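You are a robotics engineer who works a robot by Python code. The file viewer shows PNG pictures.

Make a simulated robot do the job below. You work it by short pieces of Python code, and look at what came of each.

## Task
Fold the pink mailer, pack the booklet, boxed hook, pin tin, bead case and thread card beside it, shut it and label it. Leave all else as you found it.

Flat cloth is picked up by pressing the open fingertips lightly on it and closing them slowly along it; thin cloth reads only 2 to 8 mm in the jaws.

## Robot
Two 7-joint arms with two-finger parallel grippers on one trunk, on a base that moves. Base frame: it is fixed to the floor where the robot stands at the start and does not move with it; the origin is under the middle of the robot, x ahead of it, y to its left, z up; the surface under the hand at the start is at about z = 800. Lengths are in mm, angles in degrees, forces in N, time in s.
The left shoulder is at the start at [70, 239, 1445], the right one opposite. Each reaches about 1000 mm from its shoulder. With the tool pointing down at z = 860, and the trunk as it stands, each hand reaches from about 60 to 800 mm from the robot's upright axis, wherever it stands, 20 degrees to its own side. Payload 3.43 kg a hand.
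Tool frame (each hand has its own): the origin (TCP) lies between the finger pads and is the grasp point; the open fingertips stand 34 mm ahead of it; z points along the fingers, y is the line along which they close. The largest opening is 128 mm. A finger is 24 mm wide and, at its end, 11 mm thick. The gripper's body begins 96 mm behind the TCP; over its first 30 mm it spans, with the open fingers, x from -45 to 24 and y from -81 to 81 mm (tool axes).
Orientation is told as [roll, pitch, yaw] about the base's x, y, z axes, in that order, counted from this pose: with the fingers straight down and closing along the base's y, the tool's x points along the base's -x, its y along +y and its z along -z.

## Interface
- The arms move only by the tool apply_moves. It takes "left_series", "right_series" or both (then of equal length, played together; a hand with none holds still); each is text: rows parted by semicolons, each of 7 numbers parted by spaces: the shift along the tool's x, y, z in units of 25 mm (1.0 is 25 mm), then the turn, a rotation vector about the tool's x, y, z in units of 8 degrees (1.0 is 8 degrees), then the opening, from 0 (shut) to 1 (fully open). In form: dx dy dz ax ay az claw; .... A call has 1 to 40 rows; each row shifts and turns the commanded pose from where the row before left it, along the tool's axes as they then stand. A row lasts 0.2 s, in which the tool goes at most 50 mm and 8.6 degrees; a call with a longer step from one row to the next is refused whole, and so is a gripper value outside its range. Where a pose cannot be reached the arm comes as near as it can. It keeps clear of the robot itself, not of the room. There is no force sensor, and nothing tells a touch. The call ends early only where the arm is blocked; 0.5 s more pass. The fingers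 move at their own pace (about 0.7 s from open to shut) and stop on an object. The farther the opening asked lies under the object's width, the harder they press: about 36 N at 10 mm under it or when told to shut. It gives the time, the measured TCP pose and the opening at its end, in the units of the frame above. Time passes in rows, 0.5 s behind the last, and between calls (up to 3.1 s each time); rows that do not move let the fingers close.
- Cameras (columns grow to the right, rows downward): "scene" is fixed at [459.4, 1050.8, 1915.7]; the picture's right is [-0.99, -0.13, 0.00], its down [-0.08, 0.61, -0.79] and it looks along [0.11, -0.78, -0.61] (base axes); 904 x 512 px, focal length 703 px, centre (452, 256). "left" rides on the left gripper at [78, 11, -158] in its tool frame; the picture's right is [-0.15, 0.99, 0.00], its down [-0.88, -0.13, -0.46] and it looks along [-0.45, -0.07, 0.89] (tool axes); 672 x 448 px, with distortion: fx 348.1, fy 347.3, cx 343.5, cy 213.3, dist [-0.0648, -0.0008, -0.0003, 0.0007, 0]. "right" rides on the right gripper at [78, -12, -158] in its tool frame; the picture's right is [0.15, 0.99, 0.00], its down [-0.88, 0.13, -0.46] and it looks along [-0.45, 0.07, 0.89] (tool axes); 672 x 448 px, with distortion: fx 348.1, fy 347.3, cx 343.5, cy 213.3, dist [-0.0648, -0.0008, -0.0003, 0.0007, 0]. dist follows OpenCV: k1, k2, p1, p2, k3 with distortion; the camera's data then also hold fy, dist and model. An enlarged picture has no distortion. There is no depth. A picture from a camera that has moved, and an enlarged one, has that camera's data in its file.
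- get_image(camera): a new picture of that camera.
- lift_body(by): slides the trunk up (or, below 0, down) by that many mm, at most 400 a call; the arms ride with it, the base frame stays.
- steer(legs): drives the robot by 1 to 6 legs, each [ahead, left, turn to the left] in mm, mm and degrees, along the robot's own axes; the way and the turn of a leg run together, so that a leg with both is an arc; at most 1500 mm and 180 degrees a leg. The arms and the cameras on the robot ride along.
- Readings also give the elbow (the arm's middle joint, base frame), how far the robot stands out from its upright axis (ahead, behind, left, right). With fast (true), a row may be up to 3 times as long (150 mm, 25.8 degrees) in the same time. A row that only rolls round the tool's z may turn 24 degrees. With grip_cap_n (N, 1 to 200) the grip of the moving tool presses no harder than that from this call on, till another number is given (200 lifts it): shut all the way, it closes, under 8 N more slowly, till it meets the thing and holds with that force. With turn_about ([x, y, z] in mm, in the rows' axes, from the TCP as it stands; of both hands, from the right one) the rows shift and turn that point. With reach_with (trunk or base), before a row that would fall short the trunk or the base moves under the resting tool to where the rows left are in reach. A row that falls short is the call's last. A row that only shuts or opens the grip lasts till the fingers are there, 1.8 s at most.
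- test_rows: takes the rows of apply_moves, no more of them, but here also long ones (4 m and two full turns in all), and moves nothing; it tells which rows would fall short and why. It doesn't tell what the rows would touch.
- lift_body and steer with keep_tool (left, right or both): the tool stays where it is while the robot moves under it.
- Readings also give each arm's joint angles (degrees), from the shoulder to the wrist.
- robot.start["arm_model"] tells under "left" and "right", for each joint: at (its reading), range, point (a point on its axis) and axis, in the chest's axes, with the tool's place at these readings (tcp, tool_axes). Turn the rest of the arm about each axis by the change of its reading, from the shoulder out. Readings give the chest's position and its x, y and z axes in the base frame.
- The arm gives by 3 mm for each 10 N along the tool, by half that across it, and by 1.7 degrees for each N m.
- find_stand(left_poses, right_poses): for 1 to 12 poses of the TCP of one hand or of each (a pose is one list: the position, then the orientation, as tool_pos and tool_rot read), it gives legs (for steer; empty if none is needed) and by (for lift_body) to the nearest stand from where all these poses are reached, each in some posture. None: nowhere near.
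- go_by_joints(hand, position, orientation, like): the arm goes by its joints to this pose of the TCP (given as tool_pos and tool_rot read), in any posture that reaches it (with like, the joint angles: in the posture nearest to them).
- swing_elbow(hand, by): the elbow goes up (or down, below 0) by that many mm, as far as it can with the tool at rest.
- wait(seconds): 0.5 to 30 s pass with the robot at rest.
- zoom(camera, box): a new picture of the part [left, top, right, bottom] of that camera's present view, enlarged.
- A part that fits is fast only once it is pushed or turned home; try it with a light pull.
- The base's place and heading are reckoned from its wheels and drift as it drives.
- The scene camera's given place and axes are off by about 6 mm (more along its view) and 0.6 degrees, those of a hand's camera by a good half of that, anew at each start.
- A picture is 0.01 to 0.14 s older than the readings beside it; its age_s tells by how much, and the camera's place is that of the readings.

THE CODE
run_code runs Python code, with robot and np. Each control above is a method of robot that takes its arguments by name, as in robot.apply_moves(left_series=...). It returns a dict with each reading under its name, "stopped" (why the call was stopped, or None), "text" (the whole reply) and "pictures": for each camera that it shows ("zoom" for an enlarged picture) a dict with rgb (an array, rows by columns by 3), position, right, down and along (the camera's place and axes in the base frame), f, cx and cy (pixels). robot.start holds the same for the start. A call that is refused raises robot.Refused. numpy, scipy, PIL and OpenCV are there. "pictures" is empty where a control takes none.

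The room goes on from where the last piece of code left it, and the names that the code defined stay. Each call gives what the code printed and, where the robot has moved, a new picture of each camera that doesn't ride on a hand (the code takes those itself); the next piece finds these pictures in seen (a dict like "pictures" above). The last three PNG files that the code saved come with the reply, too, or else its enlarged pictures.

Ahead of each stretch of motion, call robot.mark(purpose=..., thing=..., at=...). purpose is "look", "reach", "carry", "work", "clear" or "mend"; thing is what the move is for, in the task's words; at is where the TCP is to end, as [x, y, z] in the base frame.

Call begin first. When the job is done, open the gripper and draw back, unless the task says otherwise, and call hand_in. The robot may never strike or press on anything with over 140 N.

Request:
begin()

```text
The code runs in /workdir/runs/start0.
time_s: 0.0
left_tool_pos: [639.3, 148.2, 987.1]
left_tool_rot: [0.1, -0.1, 0.0]
left_gripper_width: 128.0
left_joint angles: [45.4, 19.9, -48.9, 84.5, 45.2, -102.9, 43.6]
left_elbow: [375.8, 361.1, 1170.6]
right_tool_pos: [497.5, -376.7, 984.9]
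right_tool_rot: [0.1, 0.2, -0.1]
right_gripper_width: 128.0
right_joint angles: [17.0, 41.4, -19.2, 110.3, 46.8, -108.1, 29.0]
right_elbow: [193.1, -512.8, 1138.3]
trunk travel left (down, up): [-925.0, 15.0]
robot x, y, heading: [1.9, 0.6, 0.0]
stands out: [695.0, 299.0, 448.0, 602.0]
chest position: [6.0, -1.1, 1444.7]
chest axes: [[1.0, 0.0, -0.0037], [0.0, 1.0, 0.0008], [0.0037, -0.0008, 1.0]]
at 0 s; pictures: scene
```

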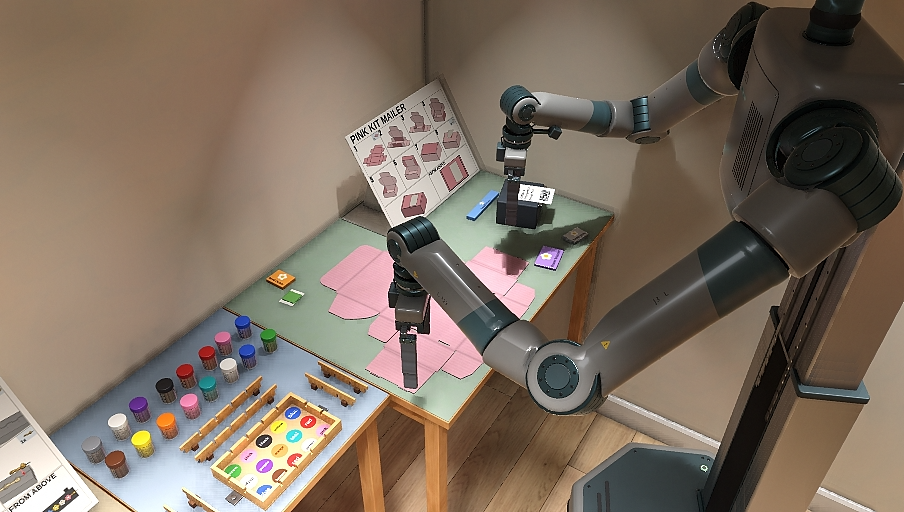

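```python
from PIL import Image
import json
print(robot.start.keys())
print(robot.start['text'])
def save(p,name):
    Image.fromarray(p['rgb']).save(name)
r=robot.zoom(camera='scene',box=[335,70,495,230]); print(r['pictures'].keys()); save(r['pictures']['zoom'],'z1.png'); print(r['pictures']['zoom']['rgb'].shape)
L=robot.get_image(camera='left'); save(L['pictures']['left'],'l.png')
R=robot.get_image(camera='right'); save(R['pictures']['right'],'r.png')
print({k:v for k,v in L['pictures']['left'].items() if k!='rgb'})
print(robot.start['arm_model'])
```

```text
dict_keys(['stopped', 'text', 'time_s', 'left_tool_pos', 'left_tool_rot', 'left_gripper_width', 'left_joint angles', 'left_elbow', 'right_tool_pos', 'right_tool_rot', 'right_gripper_width', 'right_joint angles', 'right_elbow', 'trunk travel left (down, up)', 'robot x, y, heading', 'stands out', 'chest position', 'chest axes', 'pictures', 'arm_model'])
time_s: 0.0
left_tool_pos: [639.3, 148.2, 987.1]
left_tool_rot: [0.1, -0.1, 0.0]
left_gripper_width: 128.0
left_joint angles: [45.4, 19.9, -48.9, 84.5, 45.2, -102.9, 43.6]
left_elbow: [375.8, 361.1, 1170.6]
right_tool_pos: [497.5, -376.7, 984.9]
right_tool_rot: [0.1, 0.2, -0.1]
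right_gripper_width: 128.0
right_joint angles: [17.0, 41.4, -19.2, 110.3, 46.8, -108.1, 29.0]
right_elbow: [193.1, -512.8, 1138.3]
trunk travel left (down, up): [-925.0, 15.0]
robot x, y, heading: [1.9, 0.6, 0.0]
stands out: [695.0, 299.0, 448.0, 602.0]
chest position: [6.0, -1.1, 1444.7]
chest axes: [[1.0, 0.0, -0.0037], [0.0, 1.0, 0.0008], [0.0037, -0.0008, 1.0]]
dict_keys(['zoom'])
(512, 904, 3)
{'position': array([ 560.8,  160.9, 1145.1]), 'right': array([0.1467, 0.9892, 0.0016]), 'down': array([ 0.8814, -0.1315,  0.4537]), 'along': array([ 0.449 , -0.0651, -0.8911]), 'f': 348.1, 'cx': 343.5, 'cy': 213.3, 'fy': 347.3, 'dist': array([-0.0648, -0.0008, -0.0003,  0.0007,  0.    ]), 'model': 'radial', 'age_s': 0.103}
{'left': {'at': [45.43, 19.88, -48.85, 84.5, 45.22, -102.86, 43.63], 'range': [[-66.0, 170.0], [-23.0, 147.0], [-147.0, 147.0], [2.0, 144.0], [-164.0, 164.0], [-115.0, 115.0], [-172.0, 172.0]], 'point': [[64.7, 164.5, 0.5], [64.7, 240.7, 0.4], [151.1, 284.3, -84.1], [373.7, 363.0, -271.9], [469.5, 303.8, -269.7], [630.7, 150.0, -217.6], [631.1, 150.0, -272.6]], 'axis': [[0.0, -1.0, 0.0008], [0.6992, 0.0006, 0.7149], [-0.6723, -0.3395, 0.6578], [-0.3665, -0.6194, -0.6943], [-0.7046, 0.6721, -0.2276], [-0.6895, -0.7243, -0.0044], [-0.0067, 0.0004, 1.0]], 'slides': [False, False, False, False, False, False, False], 'tcp': [632.3, 149.9, -453.6], 'tool_axes': [[-1.0, -0.0006, -0.0067], [-0.0006, 1.0, -0.0004], [0.0067, -0.0004, -1.0]]}, 'right': {'at': [17.0, 41.38, -19.2, 110.28, 46.8, -108.12, 29.01], 'range': [[-66.0, 170.0], [-23.0, 147.0], [-147.0, 147.0], [2.0, 144.0], [-164.0, 164.0], [-115.0, 115.0], [-172.0, 172.0]], 'point': [[64.7, -162.1, 0.7], [64.7, -238.2, 0.8], [93.2, -323.3, -91.2], [191.4, -513.6, -303.7], [298.4, -481.4, -290.8], [488.3, -376.0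, -218.7], [488.6, -376.0, -273.7]], 'axis': [[0.0, -1.0, 0.0008], [-0.9552, -0.0002, -0.2958], [0.222, -0.6617, -0.7162], [0.1295, -0.708, 0.6942], [0.8296, 0.4609, 0.3153], [0.4846, -0.8747, 0.0036], [0.0057, -0.0009, -1.0]], 'slides': [False, False, False, False, False, False, False], 'tcp': [489.7, -376.2, -454.7], 'tool_axes': [[-1.0, 0.0004, -0.0057], [0.0004, 1.0, -0.0009], [0.0057, -0.0009, -1.0]]}}
at 0 s; pictures: z1.png, l.png, r.png
```

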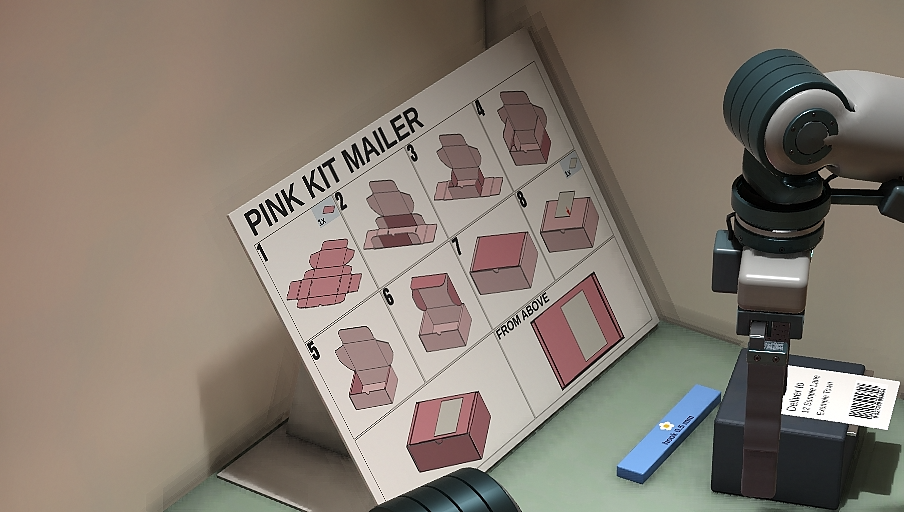

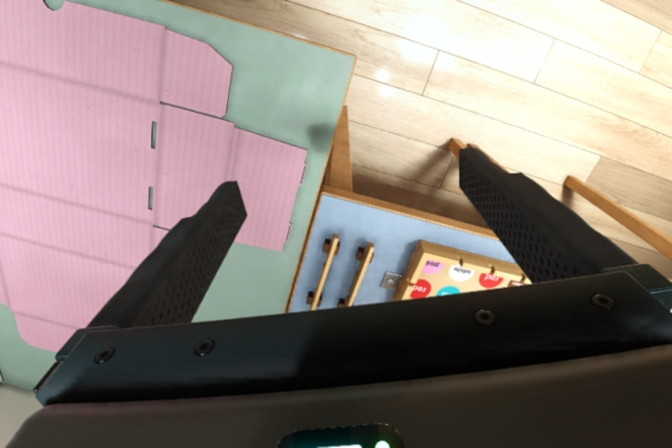

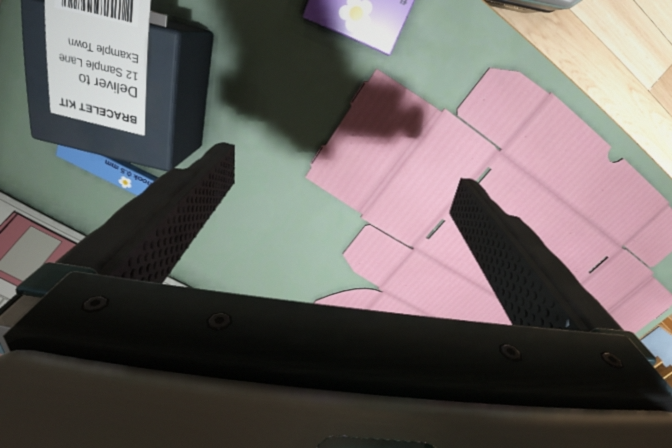

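```python
def zoom(cam,box,name):
    r=robot.zoom(camera=cam,box=box); p=r['pictures']['zoom']; save(p,name); return p
p=zoom('scene',[355,95,455,175],'z1.png')
p=zoom('scene',[370,150,480,225],'z2.png')
p=zoom('scene',[410,90,480,170],'z3.png')
```

```text
at 0 s; pictures: z1.png, z2.png, z3.png
```

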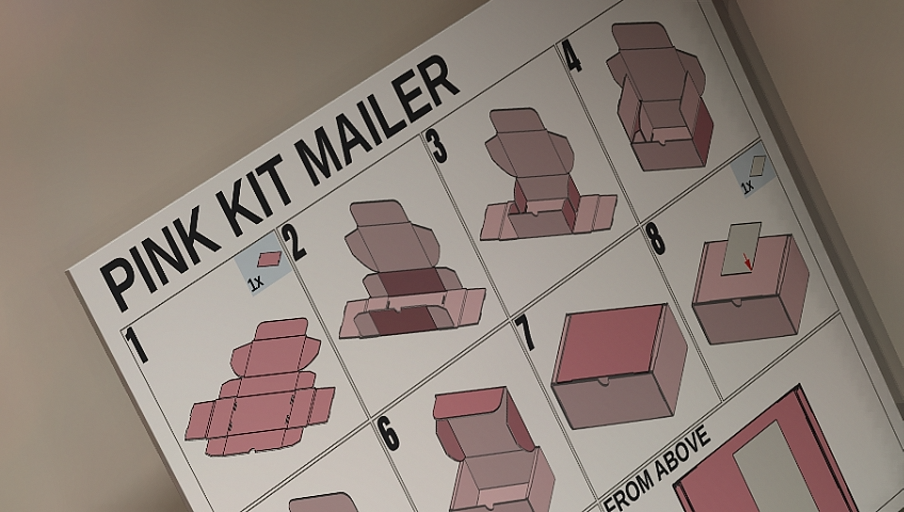

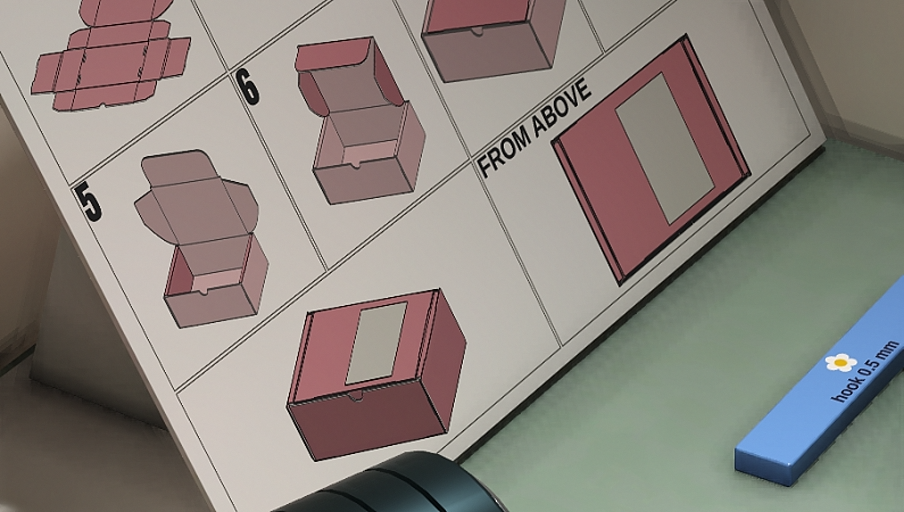

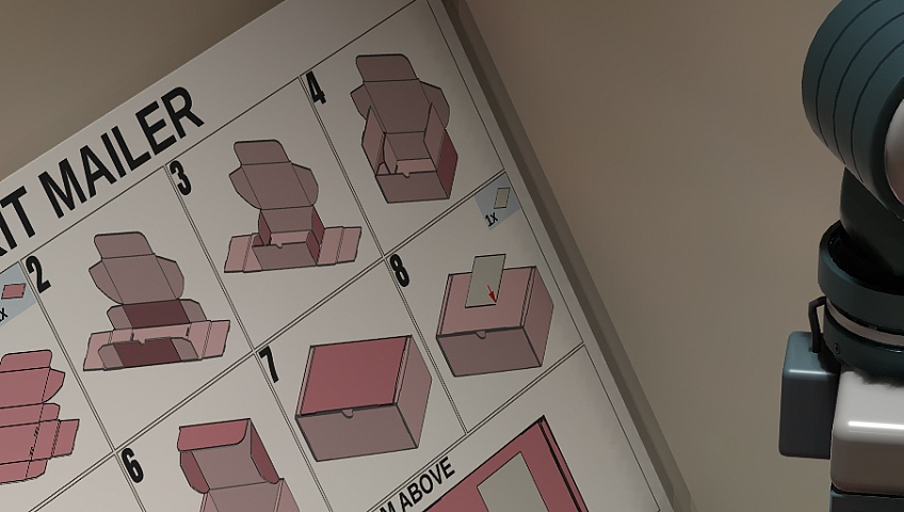

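```python
p=zoom('scene',[250,215,560,420],'z1.png')
p=zoom('scene',[450,165,620,290],'z2.png')
p=zoom('scene',[240,245,380,330],'z3.png')
```

```text
at 0 s; pictures: z1.png, z2.png, z3.png
```

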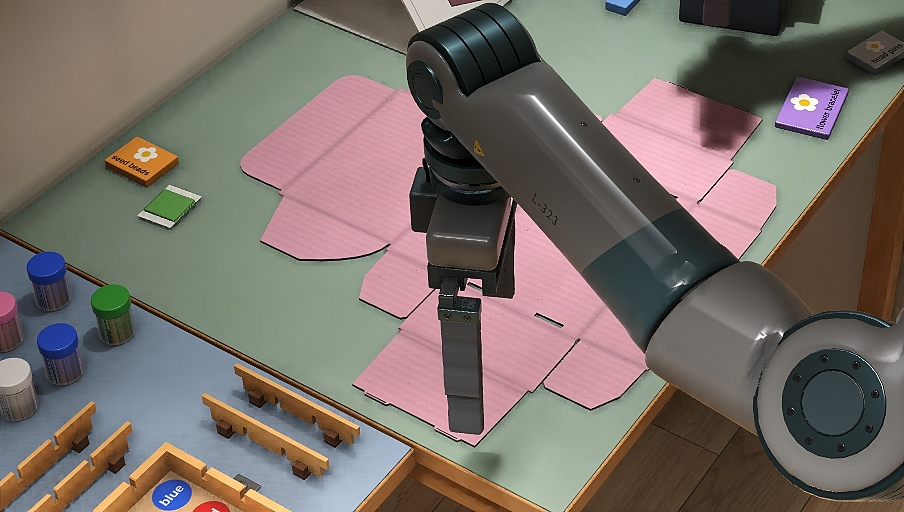

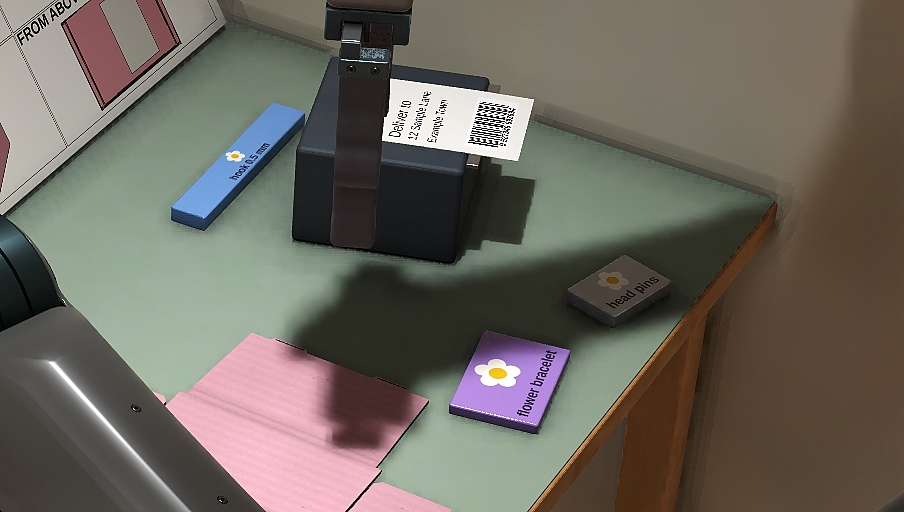

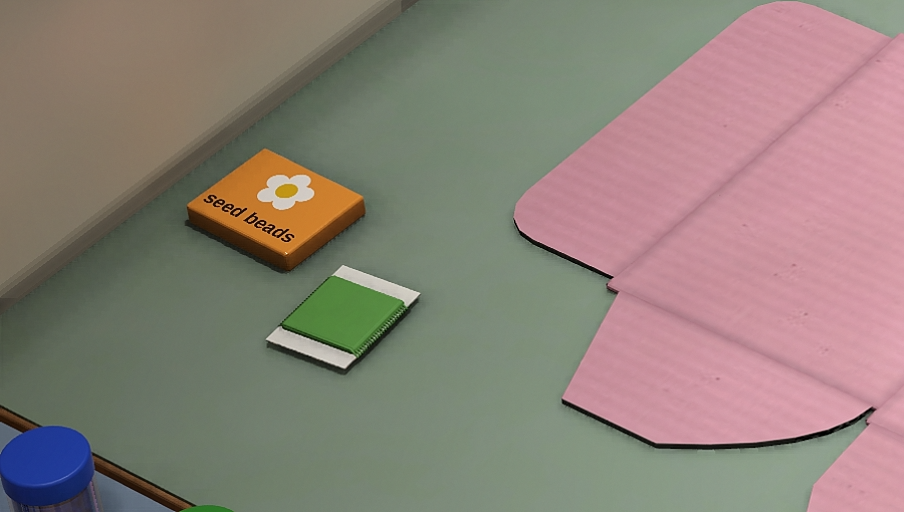

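```python
import cv2
from scipy.spatial.transform import Rotation as Rot
np.set_printoptions(precision=1,suppress=True)
def proj(p,P):
    P=np.asarray(P,float); d=P-np.array(p['position'])
    x=d@np.array(p['right']); y=d@np.array(p['down']); z=d@np.array(p['along'])
    x=x/z;y=y/z
    if 'dist' in p and p['dist'] is not None:
        k1,k2,p1,p2,k3=p['dist']; r2=x*x+y*y
        r2c=np.minimum(r2,3.0)
        s=1+k1*r2c+k2*r2c*r2c+k3*r2c**3
        x,y=x*s+2*p1*x*y+p2*(r2+2*x*x), y*s+p1*(r2+2*y*y)+2*p2*x*y
    u=p['f']*x+p['cx']; v=p.get('fy',p['f'])*y+p['cy']
    u=np.where(z>1,u,-1e4)
    return np.stack([u,v],-1)
def ray(p,uv):
    x=(uv[0]-p['cx'])/p['f']; y=(uv[1]-p['cy'])/p.get('fy',p['f'])
    if 'dist' in p and p['dist'] is not None:
        K=np.eye(3)
        q=cv2.undistortPoints(np.array([[[x,y]]],float),K,np.array(p['dist'],float))[0,0]; x,y=q
    d=np.array(p['along'])+x*np.array(p['right'])+y*np.array(p['down'])
    return np.array(p['position'],float),d/np.linalg.norm(d)
def onz(p,uv,z):
    o,d=ray(p,uv); return o+d*(z-o[2])/d[2]
def tri(obs):
    A=np.zeros((3,3));b=np.zeros(3)
    rs=[ray(p,uv) for p,uv in obs]
    for o,d in rs:
        M=np.eye(3)-np.outer(d,d);A+=M;b+=M@o
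    X=np.linalg.solve(A,b)
    return X,[round(float(np.linalg.norm(np.cross(X-o,d))),1) for o,d in rs]
def ortho(p,x0,x1,y0,y1,z,s=1.0,grid=50):
    # picture: up = +x, left = +y
    H=int((x1-x0)*s);W=int((y1-y0)*s)
    xs=x1-(np.arange(H))/s; ys=y1-(np.arange(W))/s
    X,Y=np.meshgrid(xs,ys,indexing='ij')
    uv=proj(p,np.stack([X,Y,np.full_like(X,z)],-1)).astype(np.float32)
    im=cv2.remap(p['rgb'],uv[...,0],uv[...,1],cv2.INTER_CUBIC)
    im=np.ascontiguousarray(im)
    if grid:
        for x in np.arange(np.ceil(x0/grid)*grid,x1,grid):
            r=int((x1-x)*s); cv2.line(im,(0,r),(12,r),(255,255,0),1); cv2.putText(im,str(int(x)),(14,r+4),0,0.38,(255,255,0),1)
            for y in np.arange(np.ceil(y0/grid)*grid,y1,grid):
                cv2.circle(im,(int((y1-y)*s),r),1,(0,0,255),-1)
        for y in np.arange(np.ceil(y0/grid)*grid,y1,grid):
            c=int((y1-y)*s); cv2.line(im,(c,0),(c,12),(255,255,0),1); cv2.putText(im,str(int(y)),(c-14,24),0,0.38,(255,255,0),1)
    return im
S0=robot.get_image(camera='scene')['pictures']['scene']
L0=L['pictures']['left'];R0=R['pictures']['right']
print({k:v for k,v in S0.items() if k!='rgb'})
Z0=robot.zoom(camera='scene',box=[210,160,630,430])['pictures']['zoom']
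print({k:v for k,v in Z0.items() if k!='rgb'})
for nm,p in (('a',Z0),('b',L0),('c',R0)):
    Image.fromarray(ortho(p,150,1150,-850,250,802,0.9)).save(nm+'.png')
```

```text
{'position': array([ 459.4, 1050.8, 1915.7]), 'right': array([-1. , -0.1,  0. ]), 'down': array([-0.1,  0.6, -0.8]), 'along': array([ 0.1, -0.8, -0.6]), 'f': 703.4, 'cx': 452.0, 'cy': 256.0, 'age_s': 0.106}
{'position': array([ 459.4, 1050.8, 1915.7]), 'right': array([-1. , -0.1,  0. ]), 'down': array([-0.1,  0.6, -0.8]), 'along': array([ 0.1, -0.8, -0.6]), 'f': 1333.8, 'cx': 512.7, 'cy': 182.0, 'age_s': 0.106}
at 0 s; pictures: a.png, b.png, c.png
```

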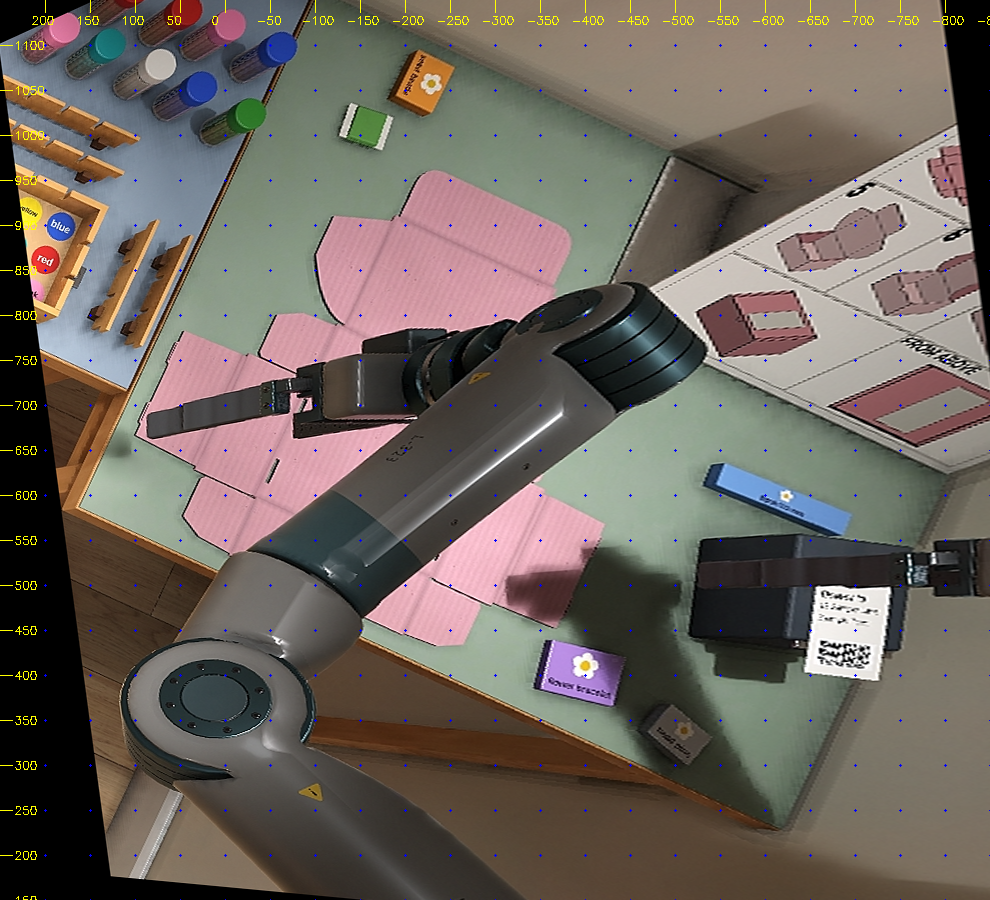

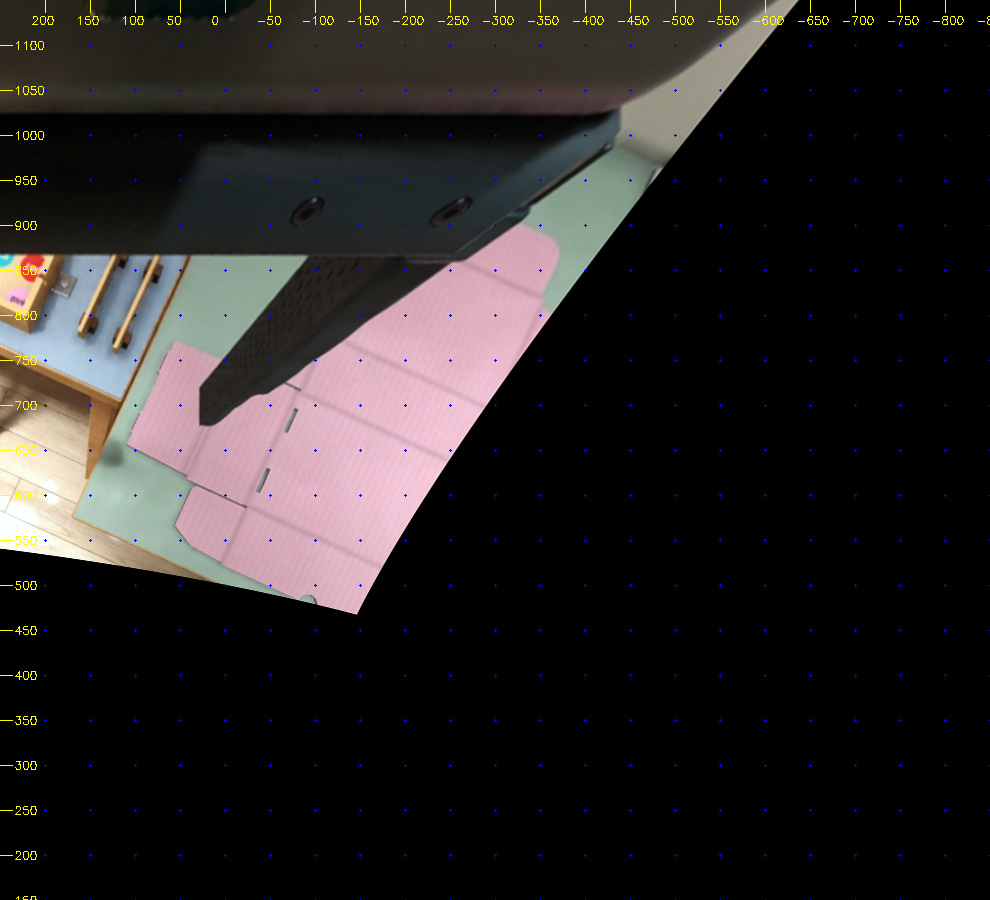

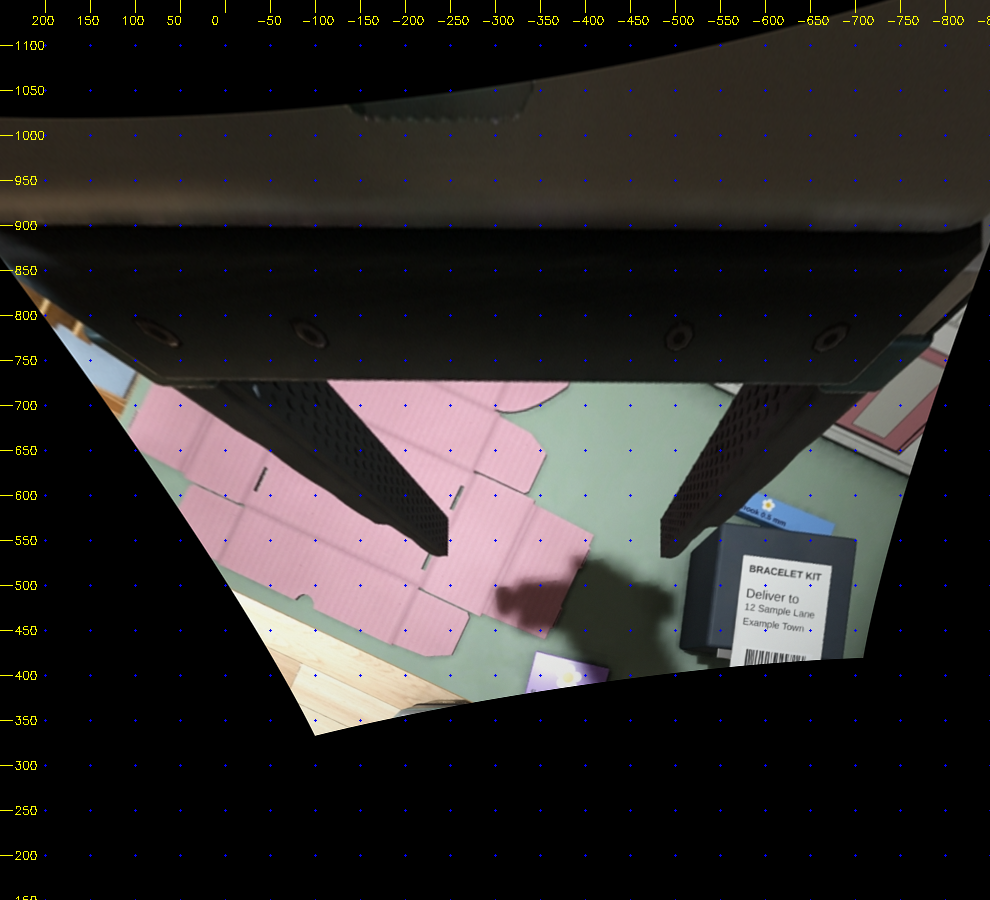

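```python
np.set_printoptions(precision=2,suppress=True)
def Zm(cam,box): return robot.zoom(camera=cam,box=[int(b) for b in box])['pictures']['zoom']
zl1=Zm('left',[100,0,370,270]); save(zl1,'a.png')
zr1=Zm('right',[290,40,672,330]); save(zr1,'b.png')
zs1=Zm('scene',[350,300,500,410]); save(zs1,'c.png')
print(zl1['rgb'].shape,{k:v for k,v in zl1.items() if k!='rgb'})
```

```text
(448, 672, 3) {'position': array([ 560.8,  160.9, 1145.1]), 'right': array([0.15, 0.99, 0.  ]), 'down': array([ 0.88, -0.13,  0.45]), 'along': array([ 0.45, -0.07, -0.89]), 'f': 541.7, 'cx': 517.8, 'cy': 355.9, 'age_s': 0.103}
at 0 s; pictures: a.png, b.png, c.png
```

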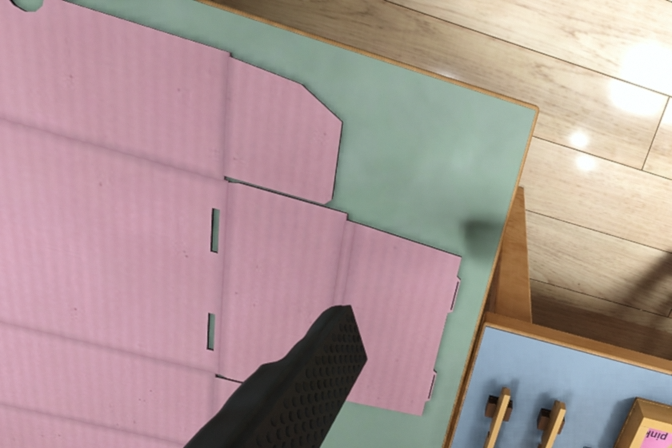

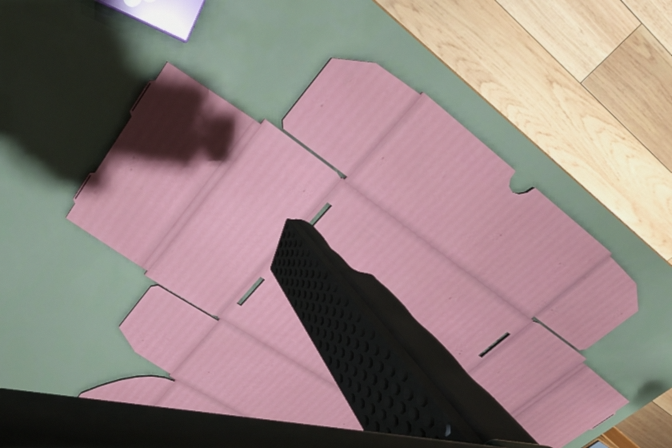

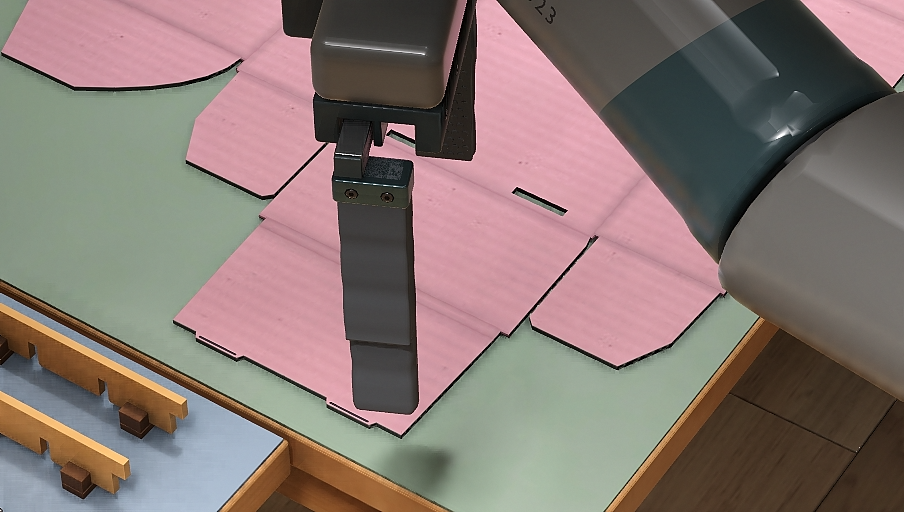

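```python
pts={'slot':((215,230),(494,345),(540,201)),'cut':((226,178),(534,319),(596,237)),'iw':((461,256),(628,402),(402,433)),'ear':((342,122),(638,310),(617,365))}
for k,(a,b,c) in pts.items():
    print(k,tri([(zl1,a),(zr1,b)]),tri([(zl1,a),(zr1,b),(zs1,c)]), onz(zl1,a,802),onz(zr1,b,802),onz(zs1,c,802))
print(tri([(zl1,(27,11)),(zr1,(520,193))]))
```

```text
slot (array([616.82, -40.32, 803.87]), [0.6, 0.6]) (array([619.26, -41.83, 806.66]), [4.3, 3.0, 7.1]) [616.57 -41.18 802.  ] [618.53 -38.37 802.  ] [626.21 -52.11 802.  ]
cut (array([587.6 , -20.9 , 804.27]), [0.5, 0.5]) (array([590.05, -22.29, 806.98]), [4.0, 3.0, 6.6]) [587.34 -21.95 802.  ] [589.21 -18.46 802.  ] [596.62 -32.01 802.  ]
iw (array([657.23, 109.85, 803.71]), [1.5, 1.5]) (array([659.25, 107.94, 806.89]), [5.0, 2.1, 6.7]) [656.19 110.02 802.  ] [660.14 112.64 802.  ] [666.22  98.93 802.  ]
ear (array([567.5 ,  57.72, 804.55]), [0.2, 0.2]) (array([570.08,  56.06, 807.78]), [3.8, 3.5, 6.7]) [567.37  56.99 802.  ] [568.79  61.04 802.  ] [576.81  46.44 802.  ]
(array([489.67, -89.93, 807.12]), [1.0, 1.0])
at 0 s; pictures: none, as the robot has not moved
```

```python
def orthoF(p,O,ang,u0,u1,v0,v1,z,s=2.0,grid=20,lab=True):
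    # frame: u (up in picture), v (left in picture)
    a=np.radians(ang); U=np.array([np.cos(a),np.sin(a)]);V=np.array([-np.sin(a),np.cos(a)])
    H=int((u1-u0)*s);W=int((v1-v0)*s)
    us=u1-np.arange(H)/s; vs=v1-np.arange(W)/s
    A,B=np.meshgrid(us,vs,indexing='ij')
    X=O[0]+A*U[0]+B*V[0];Y=O[1]+A*U[1]+B*V[1]
    uv=proj(p,np.stack([X,Y,np.full_like(X,z)],-1)).astype(np.float32)
    im=np.ascontiguousarray(cv2.remap(p['rgb'],uv[...,0],uv[...,1],cv2.INTER_CUBIC))
    if grid:
        for x in np.arange(np.ceil(u0/grid)*grid,u1,grid):
            r=int(round((u1-x)*s)); cv2.line(im,(0,r),(8,r),(255,255,0),1); cv2.putText(im,str(int(x)),(10,r+4),0,0.35,(255,255,0),1)
            for y in np.arange(np.ceil(v0/grid)*grid,v1,grid):
                im[min(r,H-1),min(int(round((v1-y)*s)),W-1)]=(0,0,255)
                cv2.circle(im,(int(round((v1-y)*s)),r),1,(0,0,255),-1)
        for y in np.arange(np.ceil(v0/grid)*grid,v1,grid):
            c=int(round((v1-y)*s)); cv2.line(im,(c,0),(c,8),(255,255,0),1); cv2.putText(im,str(int(y)),(c-12,20),0,0.33,(255,255,0),1)
    return im
cL=onz(zr1,(534,319),804); cR=onz(zr1,(345,177),804); cRb=onz(zr1,(217,318),804); cLb=onz(zl1,(217,376),804); cL2=onz(zl1,(226,178),804)
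print(cL,cR,cRb,cLb,cL2)
print(np.degrees(np.arctan2(*(cL-cR)[[1,0]]))-90, np.degrees(np.arctan2(*(cRb-cR)[[1,0]])), np.degrees(np.arctan2(*(cLb-cL2)[[1,0]])))
O=((cL2+cR+cRb+cLb)/4)[:2]; print(O)
ang=-25.2
Image.fromarray(orthoF(zr1,O,ang,-160,160,-280,280,804,2.2)).save('a.png')
Image.fromarray(orthoF(L0,O,ang,-160,380,-200,280,804,2)).save('b.png')
zs2=Zm('scene',[300,230,550,400])
Image.fromarray(orthoF(zs2,O+np.array([8.8,-9.5]),ang,-160,380,-280,280,804,2)).save('c.png')
```

```text
[588.22 -20.62 804.  ] [ 496.24 -215.75  804.  ] [ 624.86 -277.94  804.  ] [716.8  -80.47 804.  ] [587.18 -20.89 804.  ]
-25.238032449209328 -25.804163559569336 -24.687018389065514
[ 606.27 -148.76]
at 0 s; pictures: a.png, b.png, c.png
```

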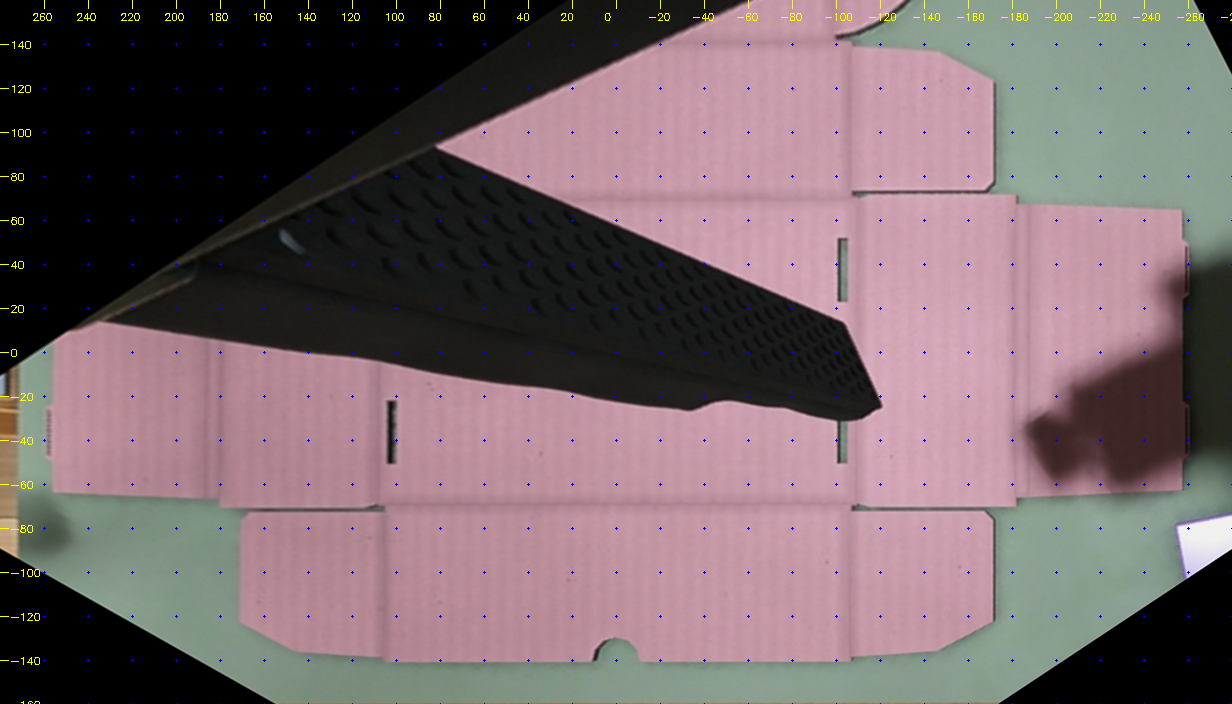

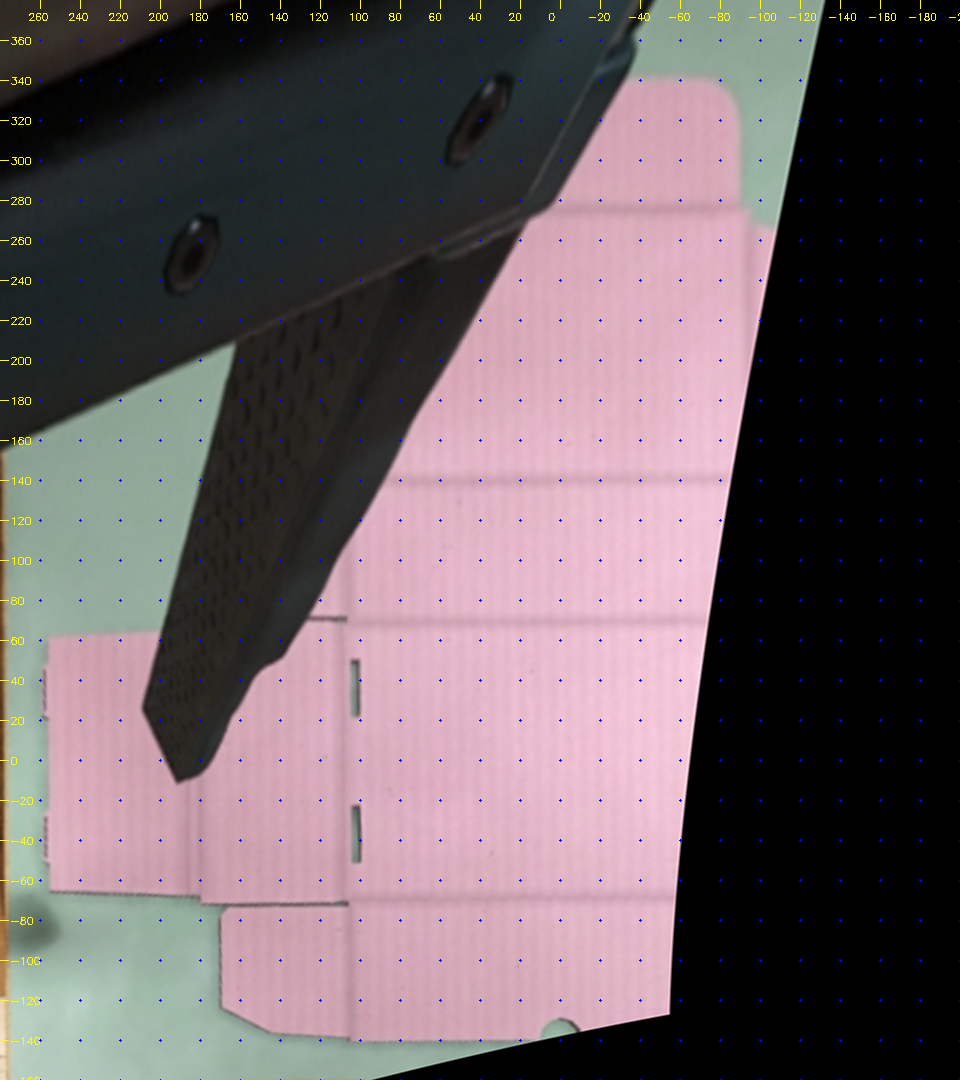

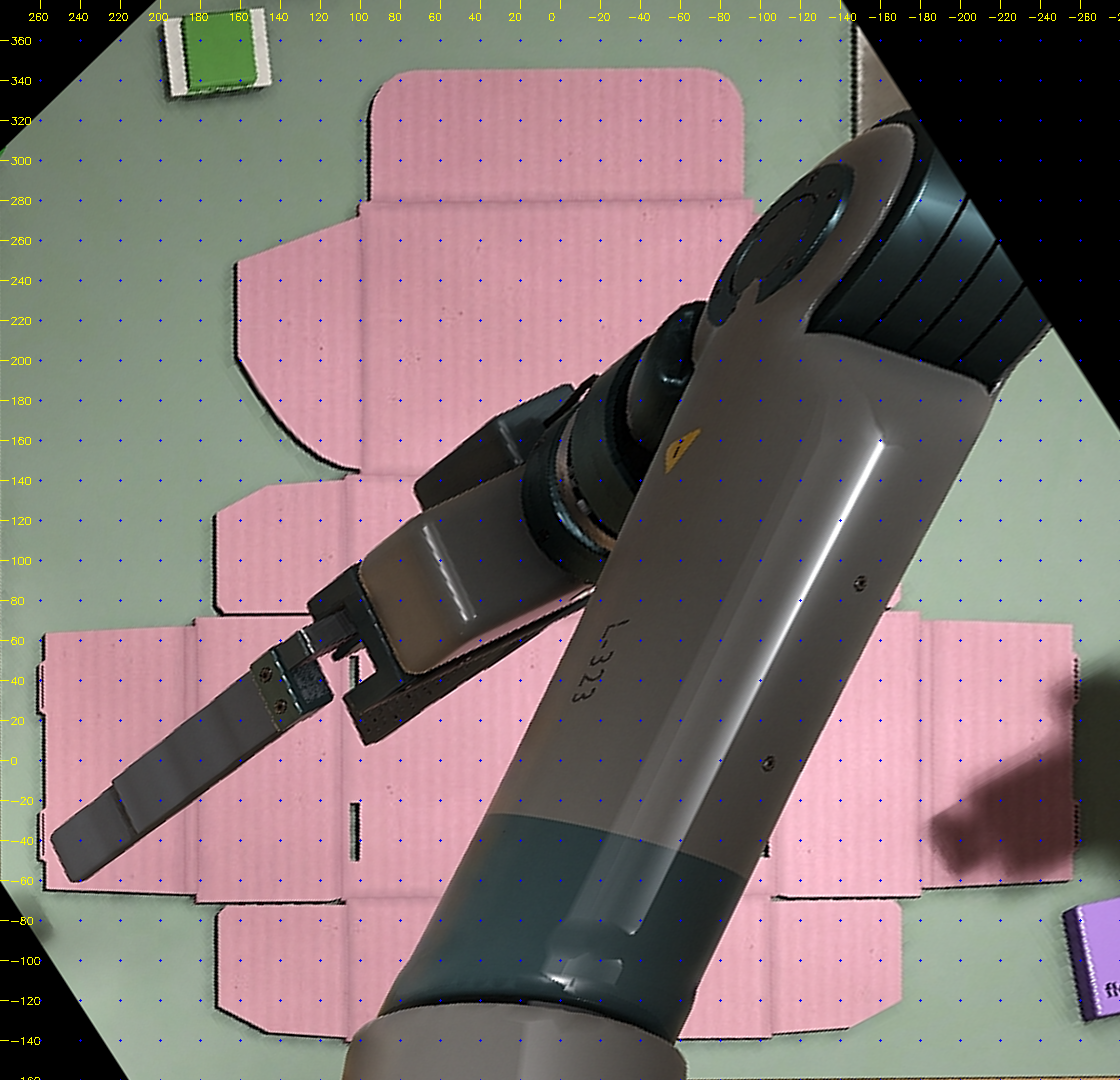

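```python
p=Zm('scene',[380,355,450,400]); save(p,'a.png')
p=Zm('left',[150,150,300,270]); save(p,'b.png')
p=Zm('left',[420,120,570,240]); save(p,'c.png')
```

```text
at 0 s; pictures: a.png, b.png, c.png
```

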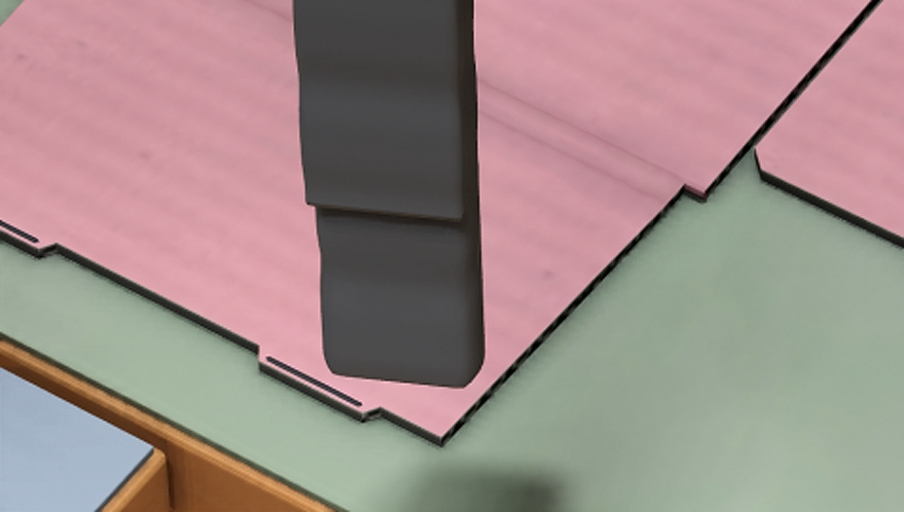

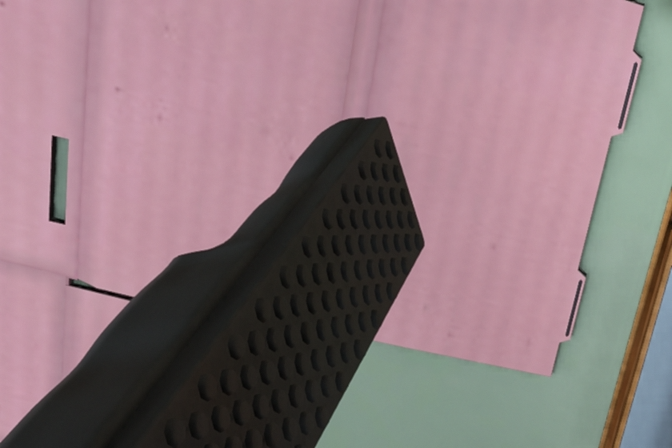

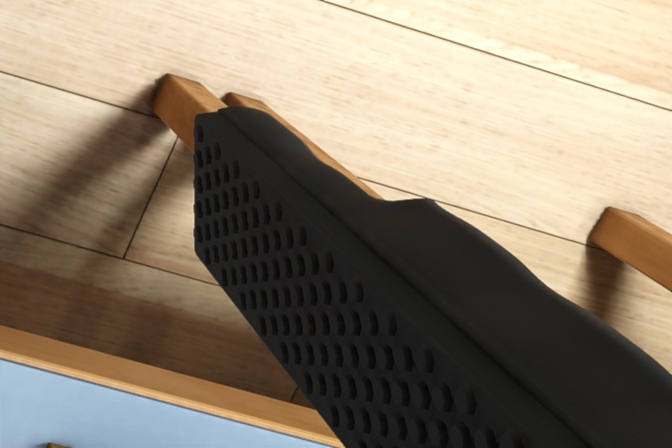

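```python
p=Zm('scene',[460,75,600,235]); save(p,'a.png')
p=Zm('scene',[480,200,904,512]); save(p,'b.png')
p=Zm('scene',[350,210,490,400]); save(p,'c.png')
def toB(P,O=O,ang=ang):
    a=np.radians(ang); d=np.asarray(P,float)[:2]-O
    return np.array([d[0]*np.cos(a)+d[1]*np.sin(a),-d[0]*np.sin(a)+d[1]*np.cos(a)])
off=np.array([-8.8,9.5,0])
for nm,uv,z in [('tabFR',(614,215),802),('tabFL',(450,421),802),('tabBL',(224,307),802),('tabBR',(488,172),802),('wall1',(602,412),0),('wall2',(700,447),0),('wall3',(880,510),0),('blueFR',(390,394),802)]:
    P=onz(S0,uv,z)+off; print(nm,P,toB(P))
```

```text
tabFR [ 219.2  -602.49  802.  ] [-157.04 -575.35]
tabFL [574.58 170.05 802.  ] [-164.42  274.98]
tabBL [1148.39  -91.96  802.  ] [466.34 282.22]
tabBR [ 588.69 -785.2   802.  ] [ 255.08 -583.35]
wall1 [ 149.32 -579.62    0.  ] [-230.01 -584.41]
wall2 [-165.1 -474.9    0. ] [-559.09 -623.53]
wall3 [-672.66 -310.91    0.  ] [-1088.17  -691.26]
blueFR [706.45 117.65 802.  ] [-22.79 283.71]
at 0 s; pictures: a.png, b.png, c.png
```

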